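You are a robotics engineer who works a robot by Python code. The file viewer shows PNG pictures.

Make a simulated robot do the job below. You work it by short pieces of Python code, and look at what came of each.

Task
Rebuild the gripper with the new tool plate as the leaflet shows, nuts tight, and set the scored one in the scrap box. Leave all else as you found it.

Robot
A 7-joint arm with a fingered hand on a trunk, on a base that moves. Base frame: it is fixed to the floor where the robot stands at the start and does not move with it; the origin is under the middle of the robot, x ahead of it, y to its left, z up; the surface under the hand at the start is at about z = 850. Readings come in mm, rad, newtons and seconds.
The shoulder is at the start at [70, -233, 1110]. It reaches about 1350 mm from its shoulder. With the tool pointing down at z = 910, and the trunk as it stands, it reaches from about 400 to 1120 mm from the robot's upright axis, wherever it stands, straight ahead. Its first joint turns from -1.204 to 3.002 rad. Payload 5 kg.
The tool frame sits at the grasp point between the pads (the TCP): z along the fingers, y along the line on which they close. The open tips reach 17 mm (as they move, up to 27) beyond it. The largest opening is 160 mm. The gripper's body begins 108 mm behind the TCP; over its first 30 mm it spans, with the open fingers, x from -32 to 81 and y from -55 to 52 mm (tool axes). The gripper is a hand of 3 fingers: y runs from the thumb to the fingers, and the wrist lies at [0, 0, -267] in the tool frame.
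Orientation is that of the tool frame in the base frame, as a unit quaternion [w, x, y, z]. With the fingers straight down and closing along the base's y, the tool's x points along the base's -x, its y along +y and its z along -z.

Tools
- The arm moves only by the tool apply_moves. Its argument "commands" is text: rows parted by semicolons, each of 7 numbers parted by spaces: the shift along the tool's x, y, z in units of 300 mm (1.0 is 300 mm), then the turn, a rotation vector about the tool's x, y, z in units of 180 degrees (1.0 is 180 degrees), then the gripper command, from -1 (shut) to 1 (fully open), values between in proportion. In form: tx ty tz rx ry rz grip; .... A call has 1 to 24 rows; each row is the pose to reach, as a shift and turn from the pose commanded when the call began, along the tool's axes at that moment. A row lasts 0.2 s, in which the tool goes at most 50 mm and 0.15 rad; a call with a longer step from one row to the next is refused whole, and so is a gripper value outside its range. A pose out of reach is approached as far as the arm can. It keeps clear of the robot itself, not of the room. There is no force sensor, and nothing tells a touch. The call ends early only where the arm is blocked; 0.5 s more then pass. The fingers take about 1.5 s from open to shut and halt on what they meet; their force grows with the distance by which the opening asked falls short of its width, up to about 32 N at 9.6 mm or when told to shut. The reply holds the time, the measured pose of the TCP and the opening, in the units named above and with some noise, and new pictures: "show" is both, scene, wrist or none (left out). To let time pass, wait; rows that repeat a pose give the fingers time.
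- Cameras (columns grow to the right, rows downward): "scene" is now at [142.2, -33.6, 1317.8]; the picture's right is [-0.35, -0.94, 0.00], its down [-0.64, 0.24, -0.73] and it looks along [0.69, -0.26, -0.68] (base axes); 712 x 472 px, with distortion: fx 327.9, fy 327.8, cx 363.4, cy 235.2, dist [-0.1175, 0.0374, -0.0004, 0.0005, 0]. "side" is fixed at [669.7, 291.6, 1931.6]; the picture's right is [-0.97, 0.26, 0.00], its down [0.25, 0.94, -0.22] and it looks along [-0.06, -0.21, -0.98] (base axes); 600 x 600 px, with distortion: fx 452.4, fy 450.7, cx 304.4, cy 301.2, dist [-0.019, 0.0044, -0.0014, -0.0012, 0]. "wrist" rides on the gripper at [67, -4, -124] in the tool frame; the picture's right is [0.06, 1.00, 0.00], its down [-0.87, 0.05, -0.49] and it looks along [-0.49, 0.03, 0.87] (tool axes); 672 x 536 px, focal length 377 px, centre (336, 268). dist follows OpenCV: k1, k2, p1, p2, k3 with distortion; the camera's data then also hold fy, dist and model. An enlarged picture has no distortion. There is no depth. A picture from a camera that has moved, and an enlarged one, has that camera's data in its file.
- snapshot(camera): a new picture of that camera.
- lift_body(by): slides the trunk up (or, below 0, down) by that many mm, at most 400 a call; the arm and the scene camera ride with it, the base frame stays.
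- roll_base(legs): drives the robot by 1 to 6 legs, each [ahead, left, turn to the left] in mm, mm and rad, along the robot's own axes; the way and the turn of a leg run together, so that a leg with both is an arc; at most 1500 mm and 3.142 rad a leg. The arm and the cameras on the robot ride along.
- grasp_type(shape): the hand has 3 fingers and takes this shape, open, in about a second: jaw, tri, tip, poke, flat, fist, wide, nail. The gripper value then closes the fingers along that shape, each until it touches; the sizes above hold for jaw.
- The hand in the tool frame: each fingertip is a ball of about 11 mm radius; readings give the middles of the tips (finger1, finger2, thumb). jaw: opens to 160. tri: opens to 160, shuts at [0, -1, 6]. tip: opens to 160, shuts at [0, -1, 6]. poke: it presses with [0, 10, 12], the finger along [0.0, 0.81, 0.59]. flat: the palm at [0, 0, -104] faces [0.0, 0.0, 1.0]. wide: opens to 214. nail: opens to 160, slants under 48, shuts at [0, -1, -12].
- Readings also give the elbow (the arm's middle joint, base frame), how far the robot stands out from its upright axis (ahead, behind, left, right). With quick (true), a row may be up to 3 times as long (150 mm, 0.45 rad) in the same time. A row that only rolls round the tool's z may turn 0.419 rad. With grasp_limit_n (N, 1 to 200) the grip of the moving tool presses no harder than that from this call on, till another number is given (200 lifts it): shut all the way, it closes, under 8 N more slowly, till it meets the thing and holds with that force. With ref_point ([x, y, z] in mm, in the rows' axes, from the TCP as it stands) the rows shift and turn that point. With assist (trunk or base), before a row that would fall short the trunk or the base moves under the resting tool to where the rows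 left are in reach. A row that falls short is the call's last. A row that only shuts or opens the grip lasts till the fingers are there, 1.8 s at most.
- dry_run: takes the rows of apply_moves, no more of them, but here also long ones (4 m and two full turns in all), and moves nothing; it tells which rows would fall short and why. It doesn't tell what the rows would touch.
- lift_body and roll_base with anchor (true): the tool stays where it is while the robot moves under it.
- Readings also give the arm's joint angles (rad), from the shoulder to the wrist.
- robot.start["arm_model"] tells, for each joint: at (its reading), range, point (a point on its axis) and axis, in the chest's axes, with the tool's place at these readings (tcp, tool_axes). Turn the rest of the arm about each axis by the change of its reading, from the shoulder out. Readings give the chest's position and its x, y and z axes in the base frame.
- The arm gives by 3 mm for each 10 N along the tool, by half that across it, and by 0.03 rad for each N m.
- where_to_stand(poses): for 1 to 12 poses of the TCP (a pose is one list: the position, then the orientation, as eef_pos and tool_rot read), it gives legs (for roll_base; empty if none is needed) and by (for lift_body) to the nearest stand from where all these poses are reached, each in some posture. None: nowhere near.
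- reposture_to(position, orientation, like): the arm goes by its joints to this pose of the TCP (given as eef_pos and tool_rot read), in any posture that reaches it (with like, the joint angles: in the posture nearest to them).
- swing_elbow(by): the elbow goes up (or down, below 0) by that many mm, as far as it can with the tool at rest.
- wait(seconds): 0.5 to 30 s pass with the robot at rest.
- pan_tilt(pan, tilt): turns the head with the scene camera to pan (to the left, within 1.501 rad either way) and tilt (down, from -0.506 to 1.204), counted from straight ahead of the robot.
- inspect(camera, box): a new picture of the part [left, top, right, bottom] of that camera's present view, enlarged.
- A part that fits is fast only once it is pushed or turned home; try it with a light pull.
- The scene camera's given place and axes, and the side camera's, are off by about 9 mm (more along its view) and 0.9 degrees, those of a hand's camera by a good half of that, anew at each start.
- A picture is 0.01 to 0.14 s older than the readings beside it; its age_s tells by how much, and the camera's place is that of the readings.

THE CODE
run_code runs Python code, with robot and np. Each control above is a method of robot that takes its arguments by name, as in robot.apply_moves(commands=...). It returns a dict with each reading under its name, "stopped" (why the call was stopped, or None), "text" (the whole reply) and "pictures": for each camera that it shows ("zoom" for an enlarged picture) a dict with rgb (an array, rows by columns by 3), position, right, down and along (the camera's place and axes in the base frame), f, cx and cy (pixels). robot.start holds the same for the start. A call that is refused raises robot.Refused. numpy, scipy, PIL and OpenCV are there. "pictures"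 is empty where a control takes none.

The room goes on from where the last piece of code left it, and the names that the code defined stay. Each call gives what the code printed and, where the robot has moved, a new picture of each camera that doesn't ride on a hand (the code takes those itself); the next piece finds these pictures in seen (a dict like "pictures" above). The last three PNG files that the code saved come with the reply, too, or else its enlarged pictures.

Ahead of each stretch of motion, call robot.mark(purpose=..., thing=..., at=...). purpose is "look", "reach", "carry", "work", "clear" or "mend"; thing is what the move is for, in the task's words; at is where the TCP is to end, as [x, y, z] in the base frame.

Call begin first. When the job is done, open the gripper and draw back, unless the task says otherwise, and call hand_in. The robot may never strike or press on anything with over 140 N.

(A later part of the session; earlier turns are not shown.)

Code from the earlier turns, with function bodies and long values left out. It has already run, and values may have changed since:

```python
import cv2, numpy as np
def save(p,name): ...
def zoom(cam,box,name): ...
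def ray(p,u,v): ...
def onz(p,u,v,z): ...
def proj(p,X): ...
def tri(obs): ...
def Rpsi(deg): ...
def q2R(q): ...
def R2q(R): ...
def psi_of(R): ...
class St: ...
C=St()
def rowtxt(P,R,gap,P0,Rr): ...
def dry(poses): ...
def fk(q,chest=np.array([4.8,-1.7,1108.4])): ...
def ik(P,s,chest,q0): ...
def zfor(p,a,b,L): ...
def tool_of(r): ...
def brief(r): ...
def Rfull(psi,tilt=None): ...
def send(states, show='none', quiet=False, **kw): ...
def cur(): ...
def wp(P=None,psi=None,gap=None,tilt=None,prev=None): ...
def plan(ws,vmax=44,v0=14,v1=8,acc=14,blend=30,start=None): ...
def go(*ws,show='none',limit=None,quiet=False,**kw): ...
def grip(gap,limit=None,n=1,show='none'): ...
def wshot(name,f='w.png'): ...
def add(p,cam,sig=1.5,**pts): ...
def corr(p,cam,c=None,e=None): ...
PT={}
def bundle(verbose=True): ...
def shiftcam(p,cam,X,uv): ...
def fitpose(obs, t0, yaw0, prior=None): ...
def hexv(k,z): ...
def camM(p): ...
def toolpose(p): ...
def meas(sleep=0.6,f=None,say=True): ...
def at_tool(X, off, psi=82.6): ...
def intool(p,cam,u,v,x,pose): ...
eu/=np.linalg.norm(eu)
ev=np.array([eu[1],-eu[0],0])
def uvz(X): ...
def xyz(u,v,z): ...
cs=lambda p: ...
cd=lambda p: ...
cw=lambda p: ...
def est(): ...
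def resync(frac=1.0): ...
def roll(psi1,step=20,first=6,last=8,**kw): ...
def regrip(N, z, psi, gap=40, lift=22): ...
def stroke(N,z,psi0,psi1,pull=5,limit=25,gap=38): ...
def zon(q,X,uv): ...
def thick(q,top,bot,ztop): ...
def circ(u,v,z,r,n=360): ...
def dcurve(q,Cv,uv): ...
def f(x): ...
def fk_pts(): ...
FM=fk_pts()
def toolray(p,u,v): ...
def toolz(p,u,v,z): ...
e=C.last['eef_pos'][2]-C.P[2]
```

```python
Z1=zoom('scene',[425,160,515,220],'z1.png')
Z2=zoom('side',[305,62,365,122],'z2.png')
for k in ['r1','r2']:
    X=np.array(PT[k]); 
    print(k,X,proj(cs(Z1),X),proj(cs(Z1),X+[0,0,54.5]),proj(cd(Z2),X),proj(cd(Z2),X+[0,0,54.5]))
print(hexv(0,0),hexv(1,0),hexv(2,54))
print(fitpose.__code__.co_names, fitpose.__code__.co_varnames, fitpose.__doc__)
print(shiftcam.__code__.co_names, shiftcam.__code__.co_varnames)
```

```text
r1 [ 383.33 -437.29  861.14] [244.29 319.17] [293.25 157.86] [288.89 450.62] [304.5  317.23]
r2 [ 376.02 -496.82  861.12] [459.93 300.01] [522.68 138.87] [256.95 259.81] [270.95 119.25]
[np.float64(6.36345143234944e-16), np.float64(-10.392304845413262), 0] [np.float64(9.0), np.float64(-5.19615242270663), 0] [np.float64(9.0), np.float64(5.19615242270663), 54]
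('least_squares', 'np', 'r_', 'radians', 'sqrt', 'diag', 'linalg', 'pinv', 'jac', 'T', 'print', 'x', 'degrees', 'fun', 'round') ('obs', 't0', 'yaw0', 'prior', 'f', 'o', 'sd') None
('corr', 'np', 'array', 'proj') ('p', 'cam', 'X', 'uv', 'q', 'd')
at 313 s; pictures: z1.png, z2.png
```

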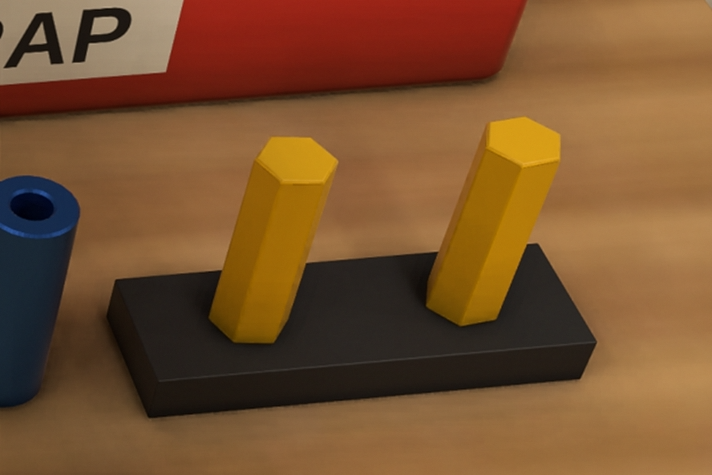

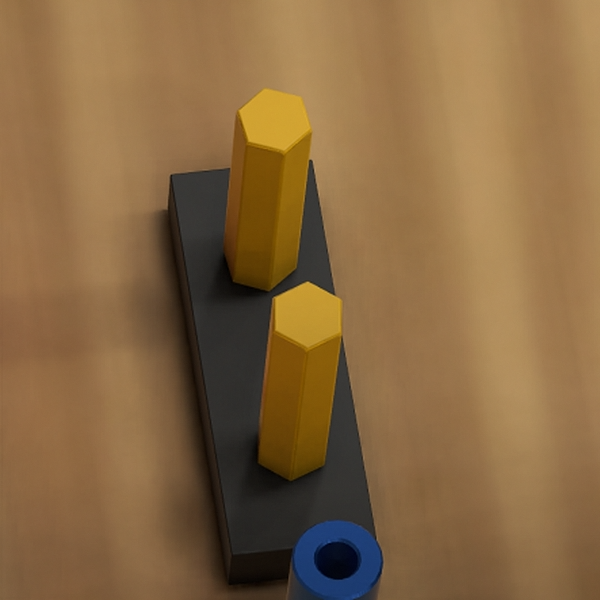

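```python
def hexyaw(cam,pts,z):
    X=np.array([uvz(onz(cam,a,b,z))[:2] for a,b in pts]); c=X.mean(0); d=X-c
    a=np.degrees(np.angle(np.sum(np.exp(6j*np.arctan2(d[:,1],d[:,0]))))/6)
    return c,a,np.linalg.norm(d,axis=1).mean()
print(hexyaw(cd(Z2),[(308,282),(341,298),(341,333),(306,350),(273,333),(274,299)],915.6), uvz(PT['r1']))
print(hexyaw(cd(Z2),[(267,89),(301,97),(311,131),(283,152),(248,143),(238,111)],915.6), uvz(PT['r2']))
print(hexyaw(cs(Z1),[(272,138),(311,137),(338,160),(324,182),(281,183),(256,160)],915.6))
print(hexyaw(cs(Z1),[(489,123),(526,117),(559,134),(559,159),(522,166),(487,147)],915.6))
print(tri([(cs(Z1),297,160),(cd(Z2),307,316)]))
```

```text
(array([-449.96,  -10.79]), np.float64(8.096049261523637), np.float64(10.166487395492231)) [-449.6   -10.03  861.14]
(array([-509.1 ,  -10.84]), np.float64(-5.622551872129477), np.float64(9.925359267478795)) [-509.57   -9.92  861.12]
(array([-450.29,  -10.85]), np.float64(8.242557032236766), np.float64(10.191734004975428))
(array([-509.52,  -10.68]), np.float64(-6.54977479614828), np.float64(10.071223543095762))
(array([ 382.51, -437.82,  915.4 ]), [0.1, 0.1])
at 313 s; pictures: none, as the robot has not moved
```

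```python
PT['p1']=xyz(-450.1,-10.8,915.5); PT['p2']=xyz(-509.3,-10.75,915.5)
robot.mark(purpose="clear",thing="new tool plate",at=list(xyz(0,0,1075)))
go(dict(P=xyz(-0.7,0.3,967.2),psi=84.2),v0=3,v1=3,quiet=True)
grip(38)
G1=at_tool(PT['p1'],[0.5,3.8,0],74.7); print(G1,uvz(G1))
robot.mark(purpose="reach",thing="hex pin",at=[G1[0],G1[1],900.5])
go(dict(P=xyz(-0.7,0.3,1078),psi=84.2,gap=38),dict(P=xyz(-150,-4,1078),psi=81,gap=38),dict(P=np.r_[G1[:2],1000],psi=74.7,gap=37),dict(P=np.r_[G1[:2],942],psi=74.7,gap=37),v0=8,v1=6,blend=22)
r=meas(0.4,f='w.png')
Z3=zoom('scene',[120,130,320,260],'z3.png')
```

```text
t 314.9 P [448.9   6.9 968.4] err [-0.19  0.01  1.2 ] psi 84.25 tilt [ 0.15 -0.17] gap 38.0 tips [[15.4, 30.2, 5.9], [-14.3, 29.7, 5.9], [0.5, -30.7, 5.5]] q [2.276, 0.168, -1.941, 1.936, -1.089, 0.559, 0.309] stopped None
[ 386.3  -438.21  915.5 ] [-450.15   -6.97  915.5 ]
t 319.0 P [ 387.7 -439.1  940.7] err [ 1.4  -0.89 -1.3 ] psi 75.14 tilt [ 0.05 -0.25] gap 37.0 tips [[14.9, 29.3, 5.4], [-14.9, 28.8, 6.3], [0.5, -30.7, 5.5]] q [2.494, 0.953, -2.262, 2.304, -1.325, 0.426, -0.087] stopped None
meas [ 386.9  -438.51  940.25] err [ 0.6  -0.29 -1.75] psi 75.10 tilt [ 0.1  -0.16]
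at 319 s; pictures: scene, side, w.png, z3.png
```

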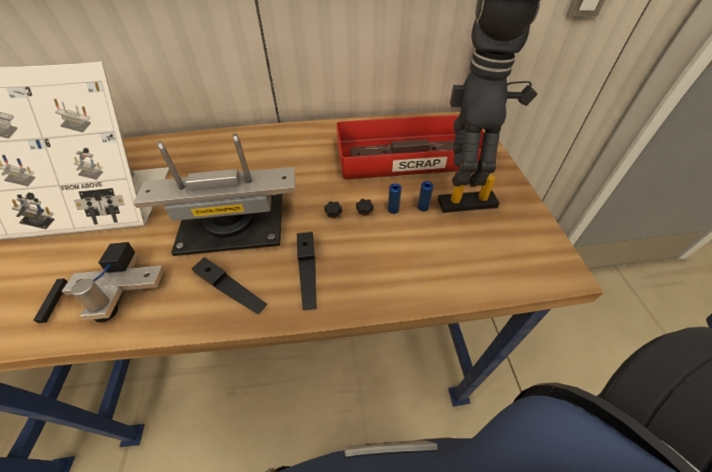

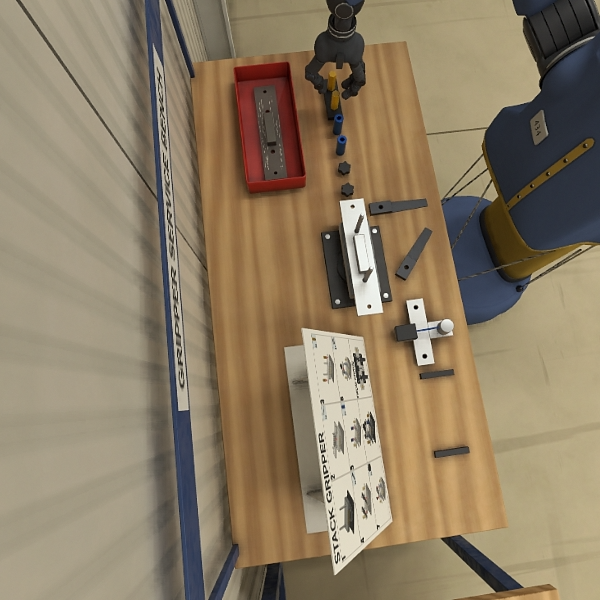

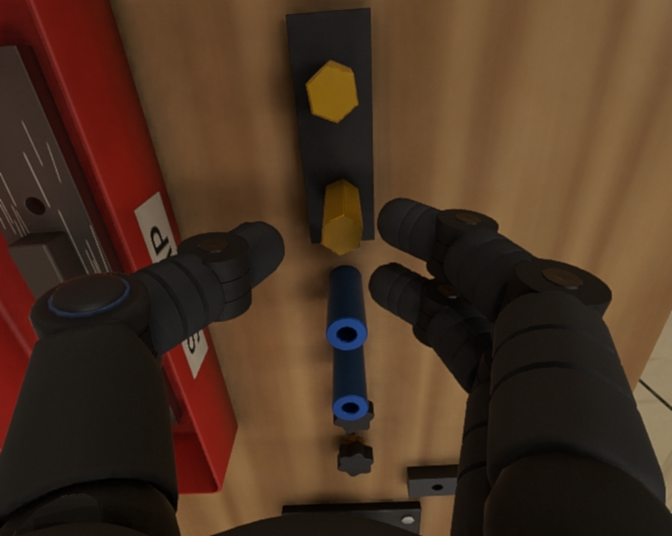

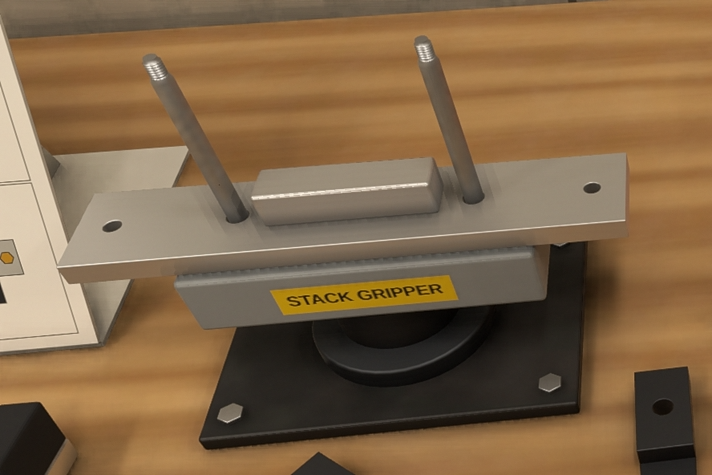

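```python
W1=zoom('wrist',[300,170,390,270],'z1.png')
D1=zoom('side',[325,190,455,320],'z2.png')
S1=zoom('scene',[175,220,335,326],'z3.png')
SP=Z3
```

```text
at 319 s; pictures: z1.png, z2.png, z3.png
```

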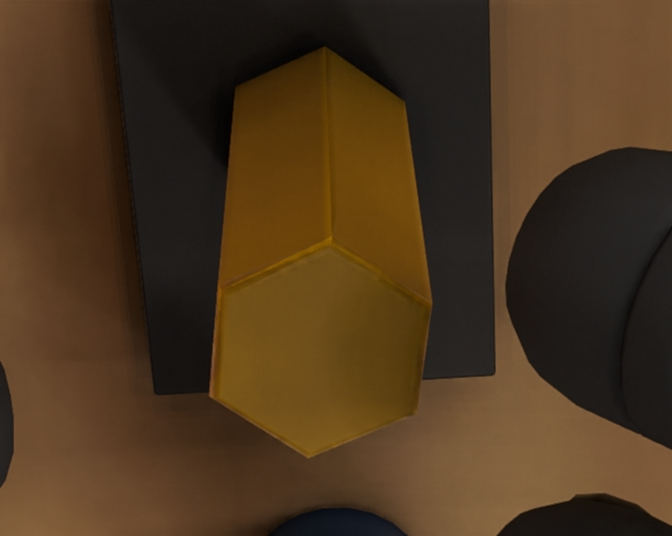

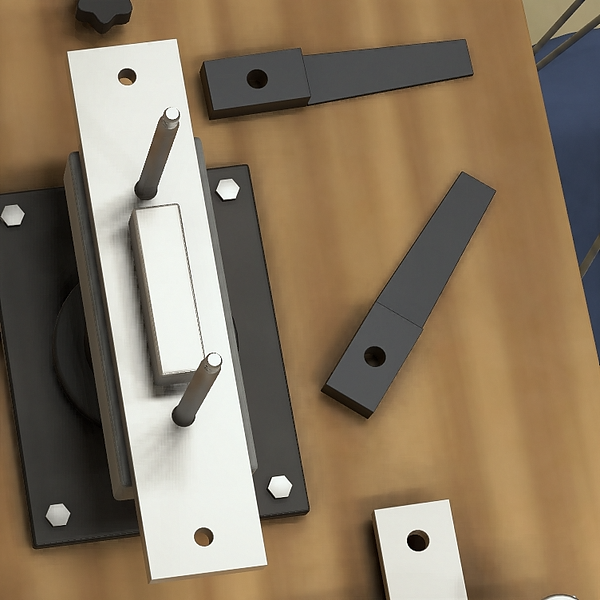

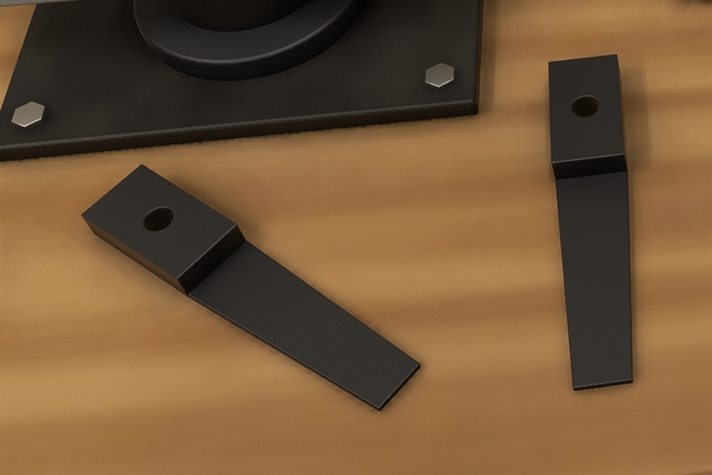

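```python
pts=[(331,238),(432,304),(417,414),(310,458),(210,397),(219,288)]
zt=940.5-915.5
T=np.array([toolz(W1,a,b,zt) for a,b in pts]); print(T.mean(0), np.linalg.norm(T-T.mean(0),axis=1))
print('base',[toolz(W1,a,b,zt+54.5).round(1) for a,b in [(325,46),(405,99),(236,86)]])
for nm,(a,b),(c,d) in [('hR',(127.5,76.5),(591.5,187.5)),('hL',(203.5,536.5),(112,226.5))]:
    print(nm,uvz(onz(cd(D1),a,b,944.5)),uvz(onz(cs(SP),c,d,944.5)))
for nm,(a,b),(c,d) in [('sR',(172.5,114.5),(421.5,38.5)),('sL',(214,360),(150,57))]:
    print(nm,uvz(onz(cd(D1),a,b,1038.1)),uvz(onz(cs(SP),c,d,1038.1)))
print('plate corners',[uvz(onz(cd(D1),a,b,944.5)).round(1) for a,b in [(67.5,52),(176,39),(267,565),(151,579)]])
zf=848.3+13.7
print('fR hole',uvz(onz(cd(D1),257.5,78.5,zf)),uvz(onz(cs(S1),585,106,zf)))
print('fR tip',uvz(onz(cd(D1),465.5,39,850.5)),uvz(onz(cd(D1),473,74,850.5)),uvz(onz(cs(S1),573,387,850.5)),uvz(onz(cs(S1),633,380,850.5)))
print('fL hole',uvz(onz(cd(D1),375,356.5,zf)),uvz(onz(cs(S1),158,219,zf)))
print('fL tip',uvz(onz(cd(D1),462.5,171,850.5)),uvz(onz(cd(D1),496,191,850.5)),uvz(onz(cs(S1),380,408,850.5)),uvz(onz(cs(S1),420,365,850.5)))
print('fL block',[uvz(onz(cs(S1),a,b,zf)).round(1) for a,b in [(142,165),(237,224),(178,278),(82,214)]])
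print('fR block',[uvz(onz(cs(S1),a,b,zf)).round(1) for a,b in [(549,61),(617,54),(625,154),(552,162)]])
print(FM)
```

```text
[ 0.05  5.38 25.  ] [10.42 10.44 10.41 10.38 10.44 10.36]
base [array([10.3,  5.8, 79.5]), array([ 5.1, 14.8, 79.5]), array([ 5.3, -3.5, 79.5])]
hR [-121.18    0.21  944.5 ] [-120.97    0.25  944.5 ]
hL [122.27   0.45 944.5 ] [122.35  -0.27 944.5 ]
sR [ -59.29   -0.42 1038.1 ] [ -59.85    0.35 1038.1 ]
sL [  60.12   -0.25 1038.1 ] [  60.01    0.04 1038.1 ]
plate corners [array([-138.5,   28.8,  944.5]), array([-138.6,  -27.8,  944.5]), array([140.3, -28. , 944.5]), array([139.8,  29.2, 944.5])]
fR hole [-146.61  -86.65  862.  ] [-146.7   -87.44  862.  ]
fR tip [-160.3  -210.56  850.5 ] [-138.82 -210.74  850.5 ] [-138.89 -211.99  850.5 ] [-160.87 -211.99  850.5 ]
fL hole [  20.62 -122.77  862.  ] [  20.43 -123.78  862.  ]
fL tip [ -82.36 -193.89  850.5 ] [ -68.35 -210.21  850.5 ] [ -69.25 -211.38  850.5 ] [ -82.58 -195.5   850.5 ]
fL block [array([ 31.8, -95.5, 862. ]), array([ -10.6, -130.2,  862. ]), array([   7.9, -152.8,  862. ]), array([  50.5, -117.5,  862. ])]
fR block [array([-131.7,  -60. ,  862. ]), array([-160.9,  -59.7,  862. ]), array([-162.5, -115.1,  862. ]), array([-132.9, -115.4,  862. ])]
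{'FL': [-27.5, 14.7, 13.7], 'BL': [27.5, 14.7, 13.7], 'BR': [27.5, -14.7, 13.7], 'FR': [-27.5, -14.7, 13.7], 'tL': [-124.7, 11, 2.2], 'tR': [-124.7, -11, 2.2]}
at 319 s; pictures: none, as the robot has not moved
```

```python
PT['hR']=xyz(-121.1,0.2,944.5); PT['hL']=xyz(122.3,0.1,944.5)
PT['fR']=xyz(-146.65,-87.0,862); PT['fL']=xyz(20.5,-123.3,862)
P=C.P+C.R@np.array([-0.4,1.5,0]); P[2]=901.5
go(dict(P=P,psi=74.7,gap=36),v0=8,v1=5,vmax=14)
grip(0,14)
r=meas(0.2)
W1=zoom('wrist',[280,200,400,330],'z1.png')
robot.mark(purpose="carry",thing="hex pin",at=list(PT['hR']+[0,0,39]))
```

```text
t 320.2 P [ 385.6 -436.8  901.8] err [0.64 0.63 0.3 ] psi 75.14 tilt [ 0.05 -0.25] gap 37.0 tips [[14.9, 29.3, 5.4], [-14.9, 28.8, 6.3], [0.5, -30.7, 5.5]] q [2.442, 0.956, -2.286, 2.323, -1.285, 0.354, -0.065] stopped None
t 321.7 P [ 385.7 -436.6  902.2] err [0.74 0.83 0.7 ] psi 75.14 tilt [-0.04 -0.32] gap 8.1 tips [[14.7, 14.3, 5.6], [-14.2, 9.6, 6.0], [0.1, -18.9, 4.4]] q [2.442, 0.956, -2.285, 2.323, -1.285, 0.354, -0.065] stopped None
meas [ 386.46 -436.75  901.18] err [ 1.51  0.68 -0.32] psi 75.10 tilt [ 0.12 -0.15]
at 322 s; pictures: scene, side, z1.png
```

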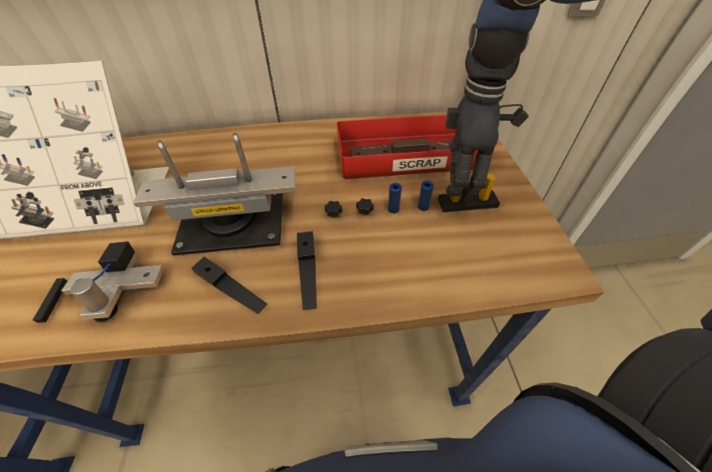

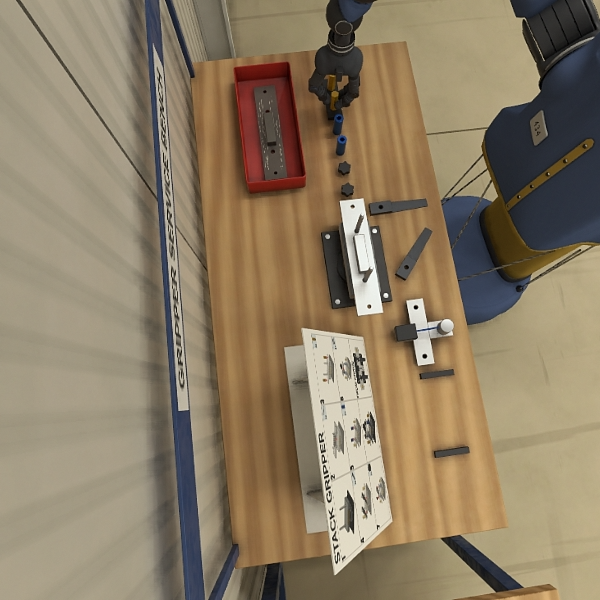

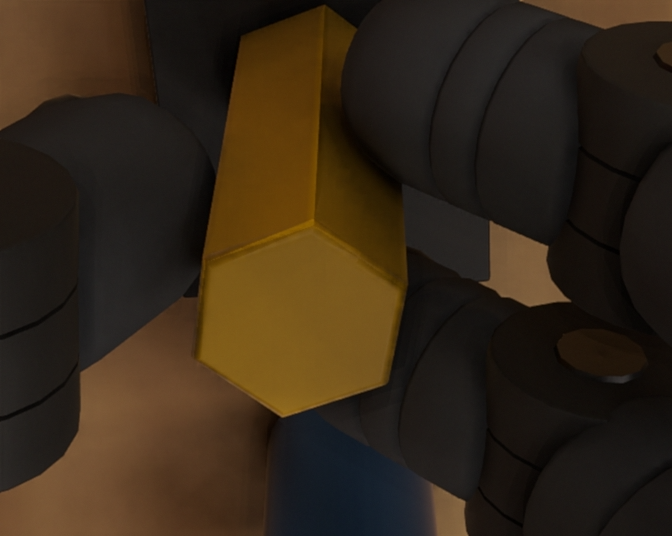

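```python
pts=[(314,221),(406,286),(389,384),(283,417),(194,356),(203,262)]
zt=901.7-915.5
T=np.array([toolz(W1,a,b,zt) for a,b in pts]); print(T.mean(0), np.linalg.norm(T-T.mean(0),axis=1))
off=T.mean(0).copy(); off[2]=0
Gh=at_tool(PT['hR'],off,82.9)
P0=C.P.copy()
go(dict(P=P0+[0,0,22],psi=74.7),v0=5,v1=12,vmax=12,quiet=True) if False else None
go(dict(P=P0+[0,0,75],psi=74.7),dict(P=np.r_[xyz(-330,-4,0)[:2],1022],psi=78),dict(P=np.r_[Gh[:2],1030],psi=82.9),dict(P=np.r_[Gh[:2],1001],psi=82.9),v0=5,v1=5,acc=8,vmax=36,blend=22)
r=meas(0.5)
W1=zoom('wrist',[280,150,400,330],'z1.png')
S1=zoom('scene',[255,140,315,200],'z2.png')
D1=zoom('side',[335,175,380,220],'z3.png')
```

```text
[  0.64   0.79 -13.8 ] [10.4  10.27 10.56 10.37 10.11 10.37]
t 325.6 P [ 434.3 -110.6 1003.2] err [-0.66  1.44  2.2 ] psi 83.03 tilt [ 0.08 -0.09] gap 6.6 tips [[15.1, 12.1, 6.0], [-14.5, 8.9, 5.9], [0.2, -17.2, 4.0]] q [2.358, 0.374, -1.97, 2.08, -1.134, 0.586, 0.239] stopped None
meas [ 434.01 -111.32 1003.25] err [-0.95  0.72  2.25] psi 83.05 tilt [ 0.04 -0.01]
at 326 s; pictures: scene, side, z1.png, z2.png, z3.png
```

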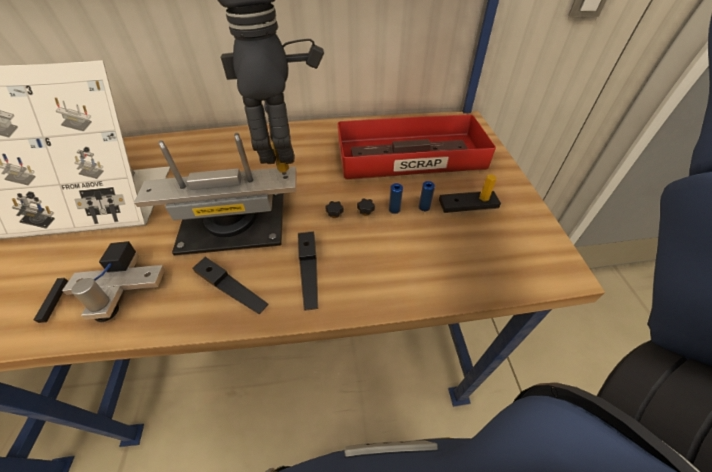

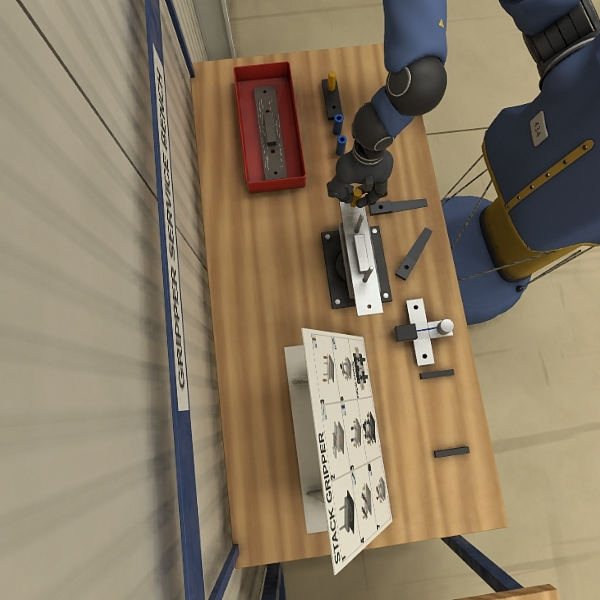

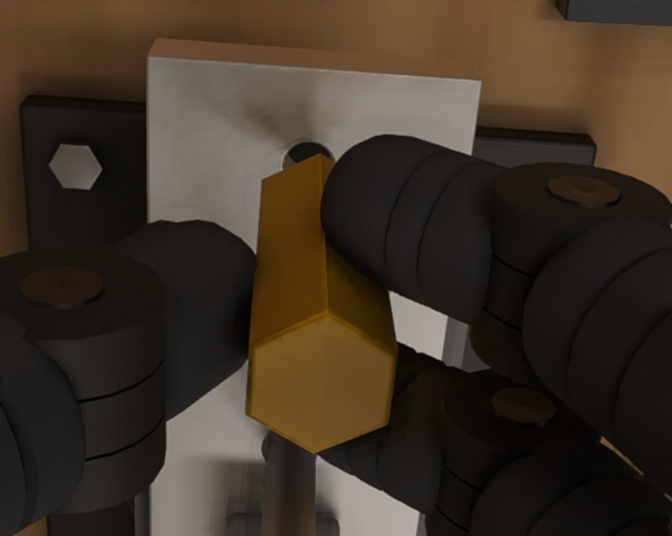

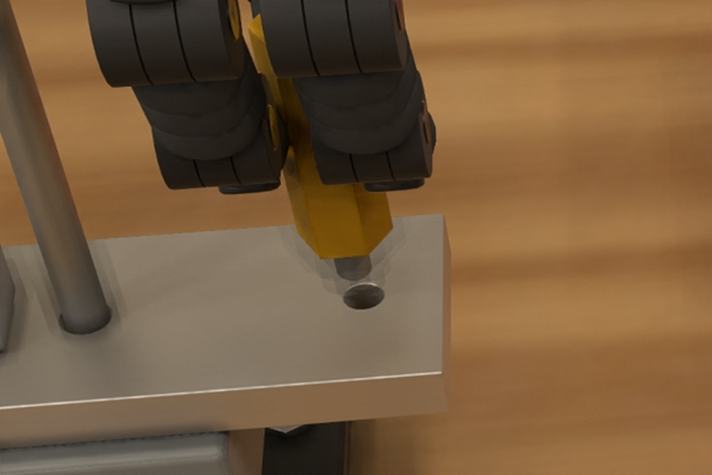

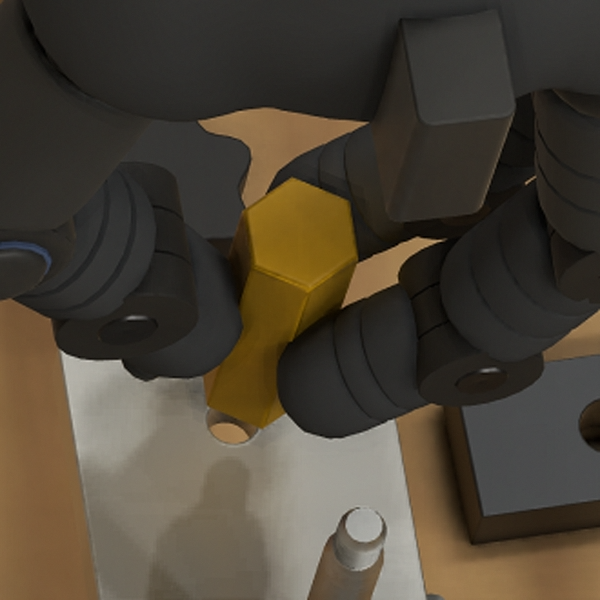

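```python
from scipy.optimize import least_squares as _ls
from scipy.spatial.transform import Rotation as _R
def fit2(obs,t0,yaw0=0.,say=True):
    # obs: (cam, model uvz point, (px,py)); model frame = (u,v,z); returns position in uvz, tilt (du/dz,dv/dz in deg), yaw (u->v deg)
    def pose(x):
        a=np.radians(x[5]); Rz=np.array([[np.cos(a),-np.sin(a),0],[np.sin(a),np.cos(a),0],[0,0,1]])
        Rt=_R.from_rotvec(np.radians([-x[4],x[3],0])).as_matrix()
        return Rt@Rz
    def f(x):
        Rm=pose(x); o=[]
        for cam,m,px in obs:
            q=x[:3]+Rm@np.array(m,float); X=xyz(*q)
            d=np.linalg.norm(X-np.array(cam['position']))
            o+=list((proj(cam,X)-np.array(px))*d/cam['f'])
        return np.array(o)
    s=_ls(f,np.r_[t0,0,0,yaw0])
    if say: print('pos',s.x[:3].round(2),'lean u,v',s.x[3:5].round(2),'yaw',s.x[5].round(1),'rms mm',np.sqrt(np.mean(s.fun**2)).round(2),'max',np.abs(s.fun).max().round(2))
    return s.x,(lambda m: s.x[:3]+pose(s.x)@np.array(m,float))
def hv(a,z,r=10.39): return [r*np.cos(np.radians(a)),r*np.sin(np.radians(a)),z]
h=PT['hR']
cW=shiftcam(W1,cw,h,(309,165)) if False else None
try:
    cW=shiftcam(W1,cw,h,(309,165)); print(type(cW))
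except Exception as e:
    print('err',e)
print(proj(cw(W1),h),proj(cs(S1),h),proj(cd(D1),h))
print([uvz(onz(cw(W1),a,b,944.5)).round(1) for a,b in [(148,56),(481,80),(309,165)]])
```

```text
err <function <lambda> at 0x7f0ded39be20>
[309.17 166.37] [362.83 295.57] [234.69 419.34]
[array([-139. ,   28.9,  944.5]), array([-138.9,  -28.3,  944.5]), array([-121.4,    0.2,  944.5])]
at 326 s; pictures: none, as the robot has not moved
```

```python
def sh(cam,X,px):
    q=dict(cam); X=np.array(X,float)
    for _ in range(3):
        d=np.array(px)-proj(q,X); z=np.dot(X-np.array(q['position']),q['along'])
        q['position']=np.array(q['position'])-(np.array(q['right'])*d[0]+np.array(q['down'])*d[1])*z/q['f']
    return q
cW=sh(cw(W1),h,(309,165.5)); cS=sh(cs(S1),h,(363.5,296)); cD=sh(cd(D1),h,(232,424))
obs=[(cW,hv(180,54.5),(327,313)),(cW,hv(240,54.5),(397,348)),(cW,hv(300,54.5),(388,427)),(cW,hv(0,54.5),(316,454)),(cW,hv(60,54.5),(246,413)),(cW,hv(120,54.5),(250,346)),
(cW,hv(180,0),(321,153)),(cW,hv(120,0),(262,180)),
(cS,hv(300,0),(319,258)),(cS,hv(240,0),(370,256)),(cS,hv(180,0),(391,226)),(cS,hv(0,0),(298,230)),
(cD,hv(180,54.5),(293,178)),(cD,hv(240,54.5),(351,200)),(cD,hv(300,54.5),(357,261)),(cD,hv(0,54.5),(309,292)),(cD,hv(60,54.5),(251,266)),(cD,hv(120,54.5),(245,208)),(cD,hv(0,0),(263,428)),(cD,hv(60,0),(210,407))]
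x,F=fit2(obs,[-121,0,962])
print('peg end',F([0,0,-9.5])-uvz(h), proj(cS,xyz(*F([0,0,-9.5]))))
```

```text
pos [-120.71   -1.37  964.43] lean u,v [-0.32 -1.26] yaw 1.1 rms mm 0.35 max 0.8
peg end [ 0.45 -1.36 10.44] [353.2  263.18]
at 326 s; pictures: none, as the robot has not moved
```

```python
P=C.P+(-0.45)*eu+1.3*ev+np.array([0,0,-9.0])
go(dict(P=P,psi=82.9),v0=4,v1=3,vmax=5)
r=meas(0.4)
S1=zoom('scene',[270,160,300,190],'z2.png')
W1=zoom('wrist',[280,150,400,330],'z1.png')
```

```text
t 326.5 P [ 435.5 -113.8  993.4] err [-0.7  -1.15  1.4 ] psi 83.03 tilt [ 0.08 -0.09] gap 6.6 tips [[15.1, 12.1, 6.0], [-14.5, 8.9, 5.9], [0.2, -17.2, 4.0]] q [2.344, 0.374, -1.976, 2.084, -1.131, 0.569, 0.241] stopped None
meas [ 435.39 -112.91  991.61] err [-0.81 -0.26 -0.39] psi 83.17 tilt [0.18 0.08]
at 327 s; pictures: scene, side, z2.png, z1.png
```

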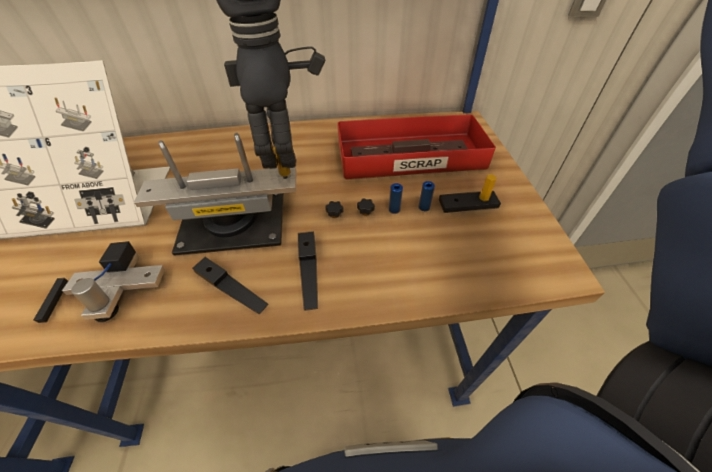

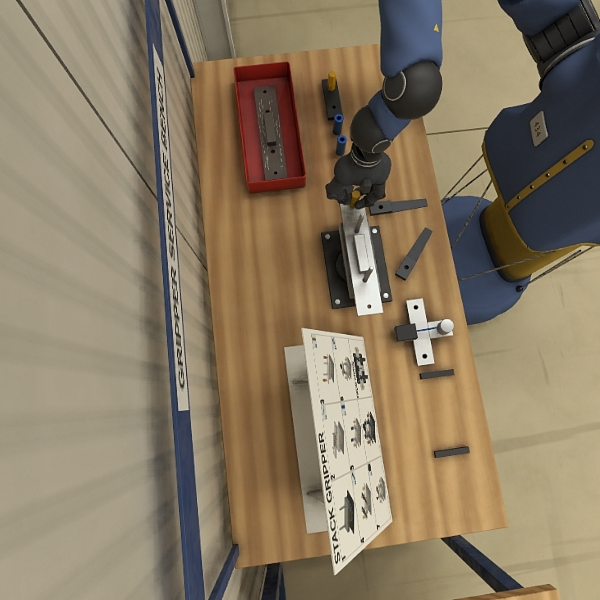

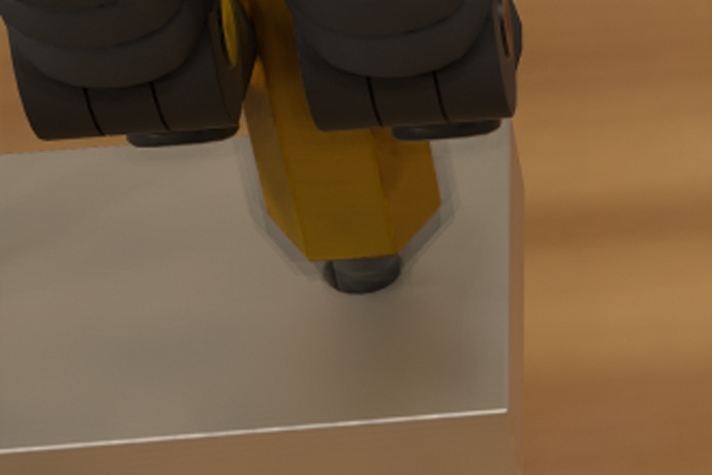

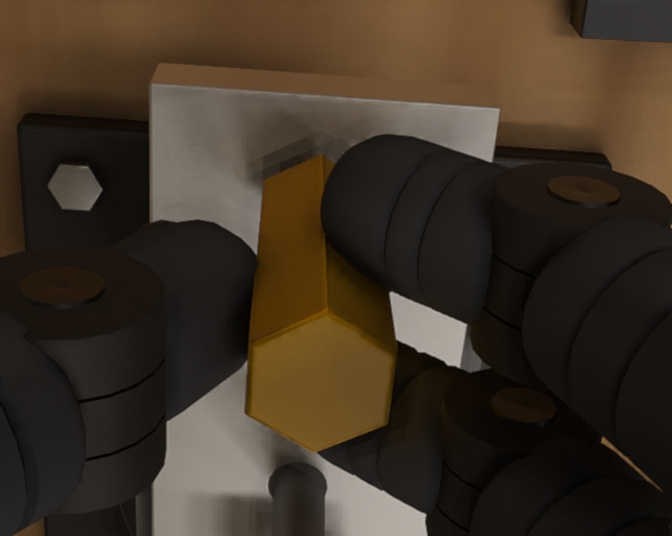

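```python
P=C.P+0.4*eu; P[2]=981.7
go(dict(P=P,psi=82.9),v0=4,v1=3,vmax=4)
r=meas(0.3)
S1=zoom('scene',[270,160,300,190],'z2.png')
```

```text
t 327.6 P [ 435.6 -112.8  983.2] err [-0.65 -0.55  1.5 ] psi 83.03 tilt [ 0.08 -0.09] gap 7.3 tips [[15.8, 10.9, 5.3], [-14.5, 8.9, 5.9], [-0.2, -16.2, 4.8]] q [2.33, 0.372, -1.977, 2.089, -1.127, 0.552, 0.246] stopped None
meas [ 436.18 -112.05  983.84] err [-0.06  0.21  2.14] psi 83.10 tilt [ 0.02 -0.11]
at 328 s; pictures: scene, side, z2.png
```

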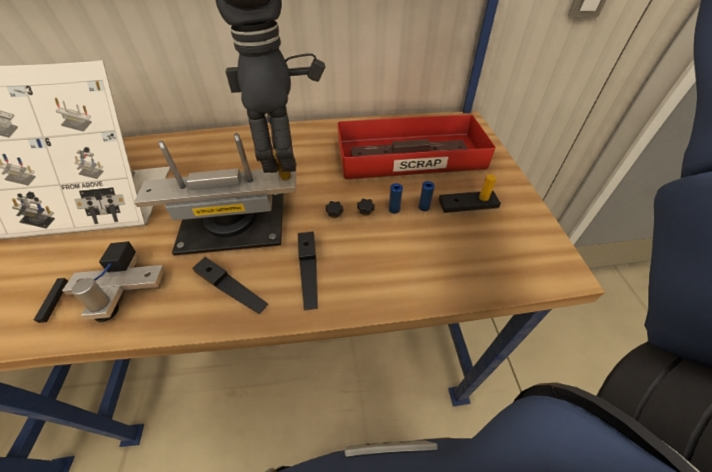

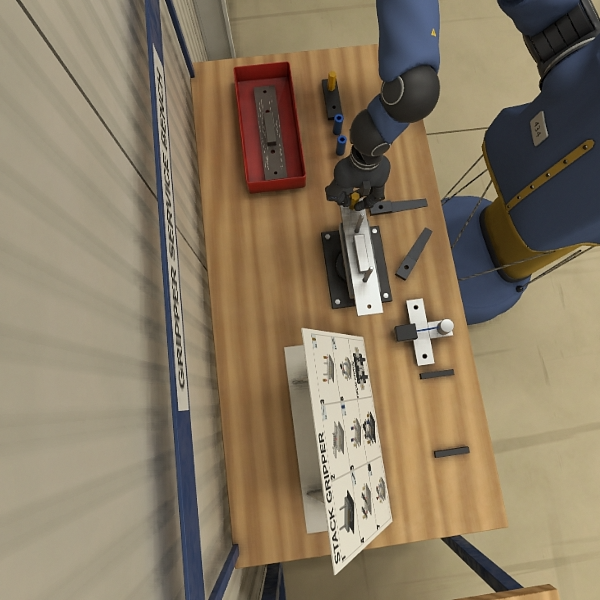

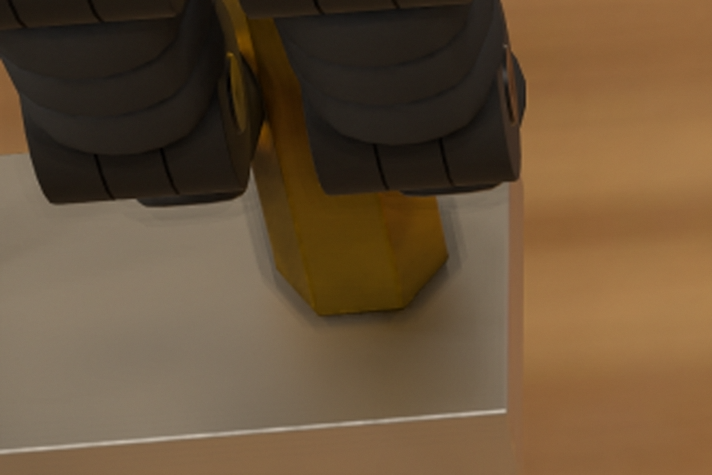

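```python
robot.mark(purpose="clear",thing="hex pin",at=list(C.P+[0,0,55]))
grip(36)
G2=at_tool(PT['p2'],[0.5,1.0,0],88.9); print(G2,uvz(G2))
robot.mark(purpose="reach",thing="second hex pin",at=[G2[0],G2[1],901.5])
P0=C.P.copy()
go(dict(P=P0+[0,0,58],psi=82.9,gap=36),dict(P=np.r_[xyz(-400,-8,0)[:2],1020],psi=87,gap=36),dict(P=np.r_[G2[:2],990],psi=88.9,gap=36),dict(P=np.r_[G2[:2],942],psi=88.9,gap=36),v0=8,v1=6,blend=18)
r=meas(0.4)
W1=zoom('wrist',[300,170,390,270],'z1.png')
S1=zoom('scene',[255,130,315,200],'z2.png')
```

```text
t 329.1 P [ 436.9 -112.2  980.2] err [ 0.65  0.05 -1.5 ] psi 83.03 tilt [ 0.08 -0.09] gap 34.2 tips [[15.2, 29.4, 5.6], [-15.3, 29.2, 6.6], [-0.6, -28.7, 4.8]] q [2.328, 0.372, -1.979, 2.089, -1.126, 0.548, 0.248] stopped None
[ 376.24 -495.96  915.5 ] [-508.7    -9.81  915.5 ]
t 332.6 P [ 375.6 -496.3  942.7] err [-0.64 -0.34  0.7 ] psi 89.03 tilt [ 0.24 -0.08] gap 35.3 tips [[15.2, 29.4, 5.6], [-15.3, 29.2, 6.6], [0.3, -30.0, 5.1]] q [2.574, 1.052, -2.337, 2.286, -1.398, 0.428, -0.463] stopped None
meas [ 374.7  -497.03  943.14] err [-1.54 -1.07  1.14] psi 88.94 tilt [0.28 0.18]
at 333 s; pictures: scene, side, z1.png, z2.png
```

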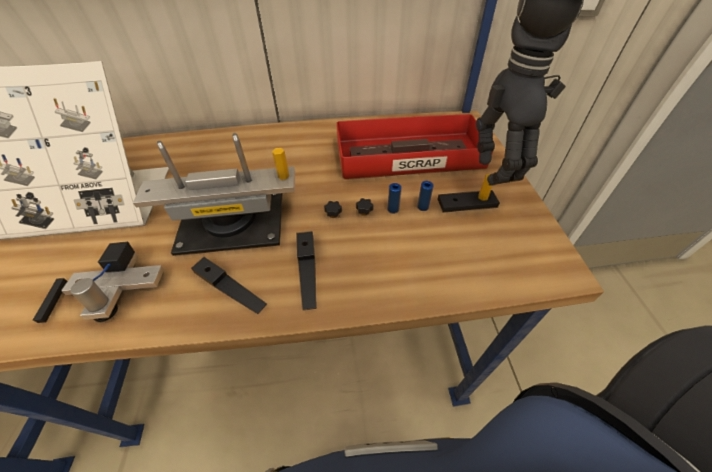

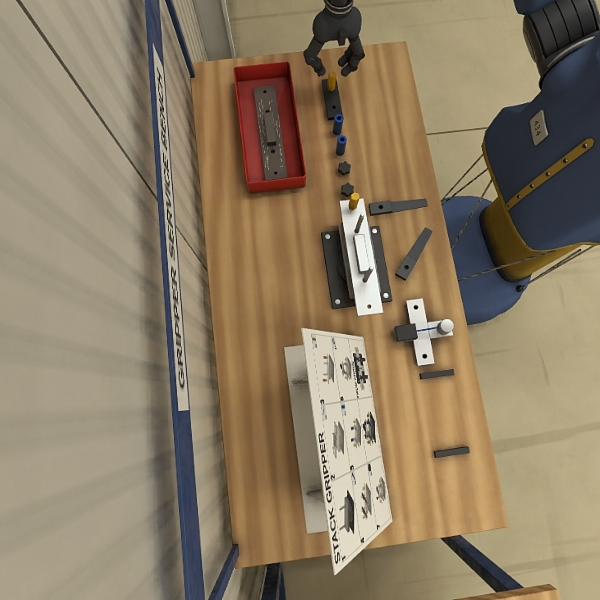

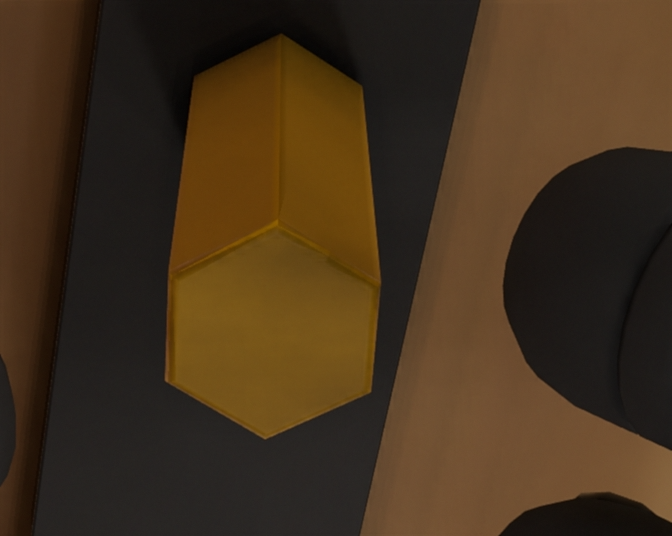

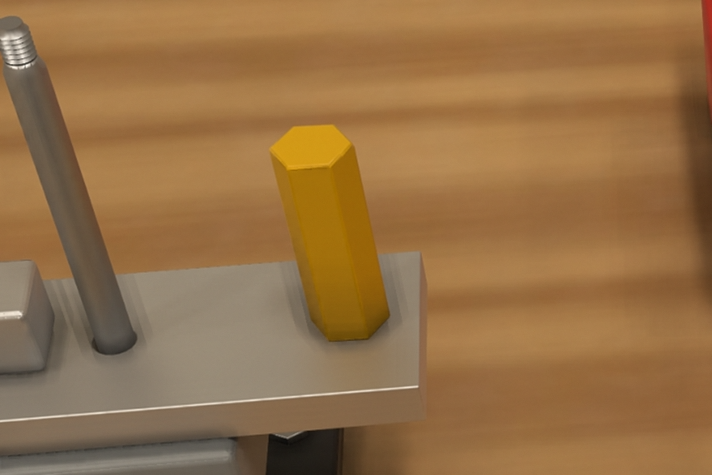

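```python
pts=[(278,220),(381,283),(373,392),(267,439),(165,380),(170,274)]
zt=942.9-915.5
T=np.array([toolz(W1,a,b,zt) for a,b in pts]); print(T.mean(0), np.linalg.norm(T-T.mean(0),axis=1))
d=T.mean(0)-[0.3,1.5,0]; d[2]=0
P=C.P+C.R@d; P[2]=901.
go(dict(P=P,psi=88.9,gap=36),v0=8,v1=5,vmax=14)
grip(0,14)
r=meas(0.2)
W1=zoom('wrist',[280,200,400,330],'z1.png')
```

```text
[ 0.41  1.26 27.4 ] [10.4  10.41 10.5  10.36 10.46 10.28]
t 334.0 P [ 376.1 -495.3  901.1] err [-0.38  0.77  0.1 ] psi 89.03 tilt [ 0.08 -0.08] gap 35.3 tips [[15.2, 29.4, 5.6], [-15.3, 29.2, 6.6], [0.3, -30.0, 5.1]] q [2.513, 1.061, -2.363, 2.306, -1.349, 0.349, -0.443] stopped None
t 335.5 P [ 376.4 -495.1  901.1] err [-0.08  0.97  0.1 ] psi 89.03 tilt [ 0.24 -0.08] gap 4.7 tips [[15.7, 15.9, 5.1], [-14.7, 12.2, 6.0], [0.1, -12.2, 5.2]] q [2.513, 1.061, -2.363, 2.304, -1.349, 0.349, -0.443] stopped None
meas [ 378.55 -494.4   900.74] err [ 2.07  1.67 -0.26] psi 89.02 tilt [0.2  0.12]
at 335 s; pictures: scene, side, z1.png
```

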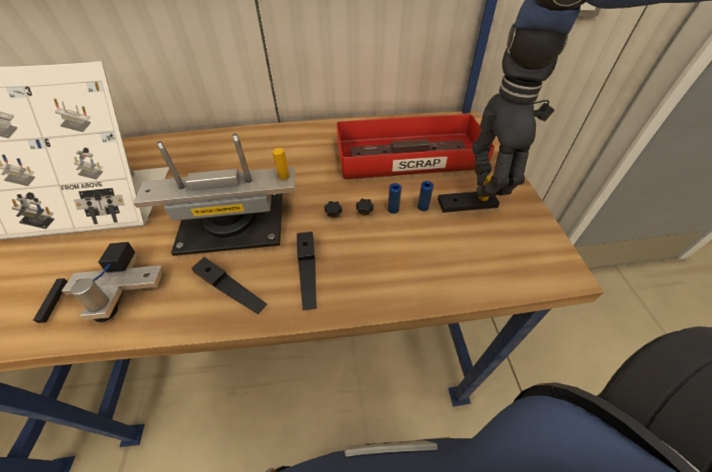

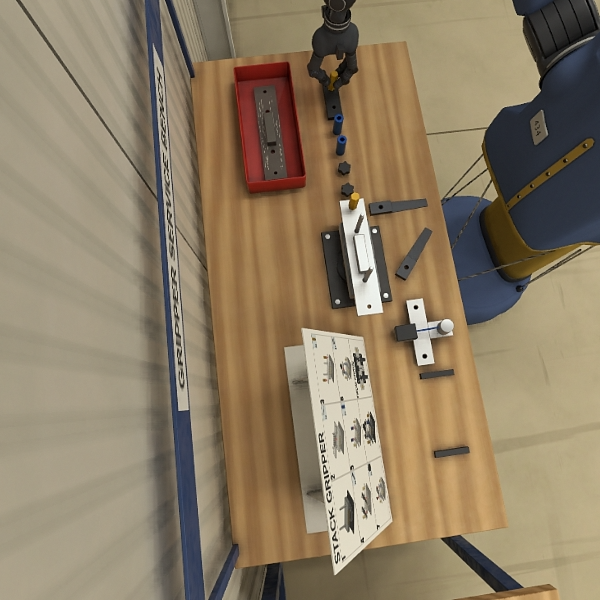

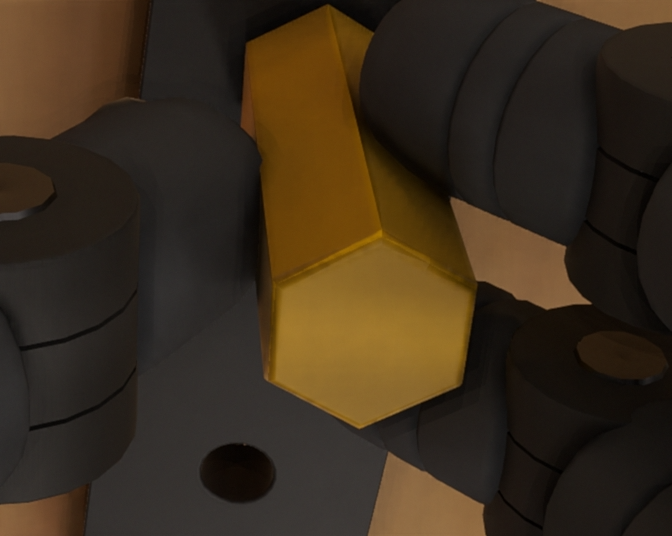

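```python
pts=[(381,232),(476,287),(462,385),(360,428),(265,378),(274,281)]
zt=901-915.5
T=np.array([toolz(W1,a,b,zt) for a,b in pts]); print(T.mean(0), np.linalg.norm(T-T.mean(0),axis=1))
print([toolz(W1,a,b,zt+54.5).round(1) for a,b in [(329,5),(246,44)]])
r=meas(0.5)
print(r['text'][:900] if isinstance(r,dict) else r)
S1=zoom('scene',[455,160,515,220],'z2.png')
D1=zoom('side',[312,58,357,103],'z3.png')
W1=zoom('wrist',[280,180,400,330],'z1.png')
```

```text
[  0.38   7.2  -14.5 ] [10.34 10.45 10.13 10.33 10.55 10.04]
[array([11.,  3., 40.]), array([ 5.5, -6.5, 40. ])]
meas [ 378.55 -494.4   900.74] err [ 2.07  1.67 -0.26] psi 89.02 tilt [0.2  0.12]
(array([ 378.55, -494.4 ,  900.74]), array([[-0.02, -1.  , -0.  ],
       [-1.  ,  0.02,  0.  ],
       [-0.  ,  0.  , -1.  ]]))
at 335 s; pictures: z2.png, z3.png, z1.png
```

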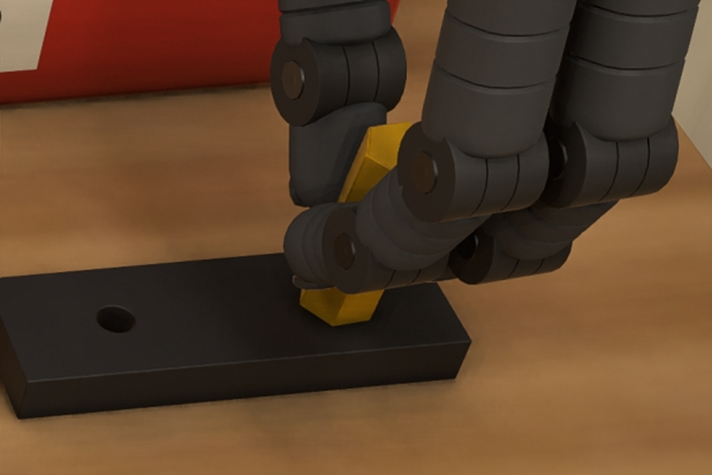

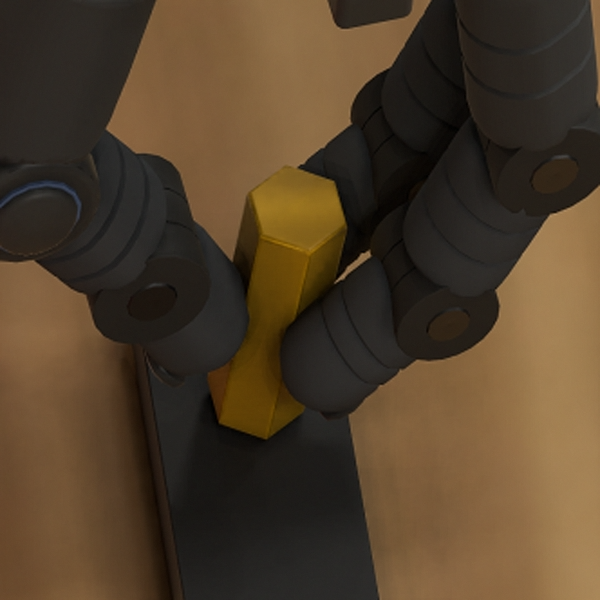

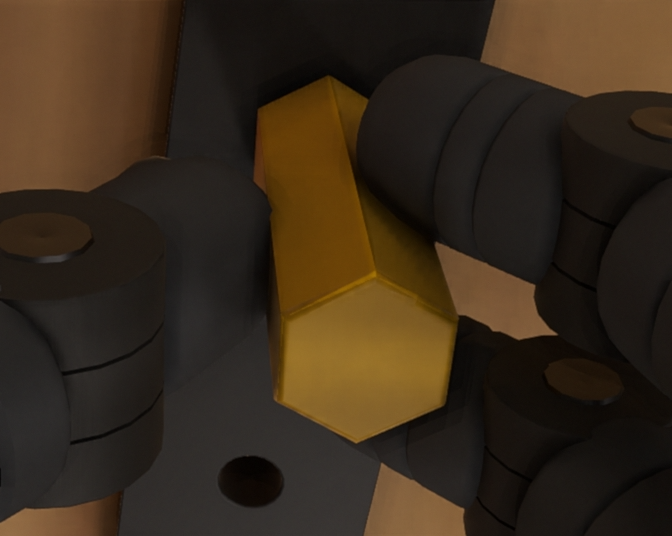

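```python
robot.mark(purpose="carry",thing="second hex pin",at=list(PT['hL']+[0,0,39]))
Gh=at_tool(PT['hL'],[0.4,6.0,0],82.9)
P0=C.P.copy(); ax=C.R@np.array([0,4.6,-54.5])/54.7
tl=4.8*eu[:2]
go(dict(P=P0+ax*60,psi=88.9),dict(P=np.r_[xyz(-330,-2,0)[:2],1075],psi=86,tilt=tl*0.4),dict(P=np.r_[xyz(-130,4,0)[:2],1110],psi=84,tilt=tl*0.8),dict(P=np.r_[Gh[:2],1110],psi=82.9,tilt=tl),dict(P=np.r_[Gh[:2],1001],psi=82.9,tilt=tl),v0=4,v1=5,acc=7,vmax=36,blend=22)
r=meas(0.5)
W1=zoom('wrist',[280,150,400,330],'z1.png')
S1=zoom('scene',[112,150,172,210],'z2.png')
D1=zoom('side',[350,275,395,320],'z3.png')
```

```text
t 341.9 P [ 468.8  128.2 1002.1] err [-1.3  -0.42  1.1 ] psi 83.02 tilt [0.63 5.  ] gap 4.2 tips [[14.0, 15.7, 5.8], [-14.6, 12.1, 5.6], [0.1, -12.2, 5.2]] q [2.253, -0.03, -1.899, 1.639, -1.143, 0.735, 0.257] stopped None
meas [ 469.01  128.47 1001.89] err [-1.09 -0.15  0.89] psi 83.10 tilt [0.59 4.8 ]
at 342 s; pictures: scene, side, z1.png, z2.png, z3.png
```

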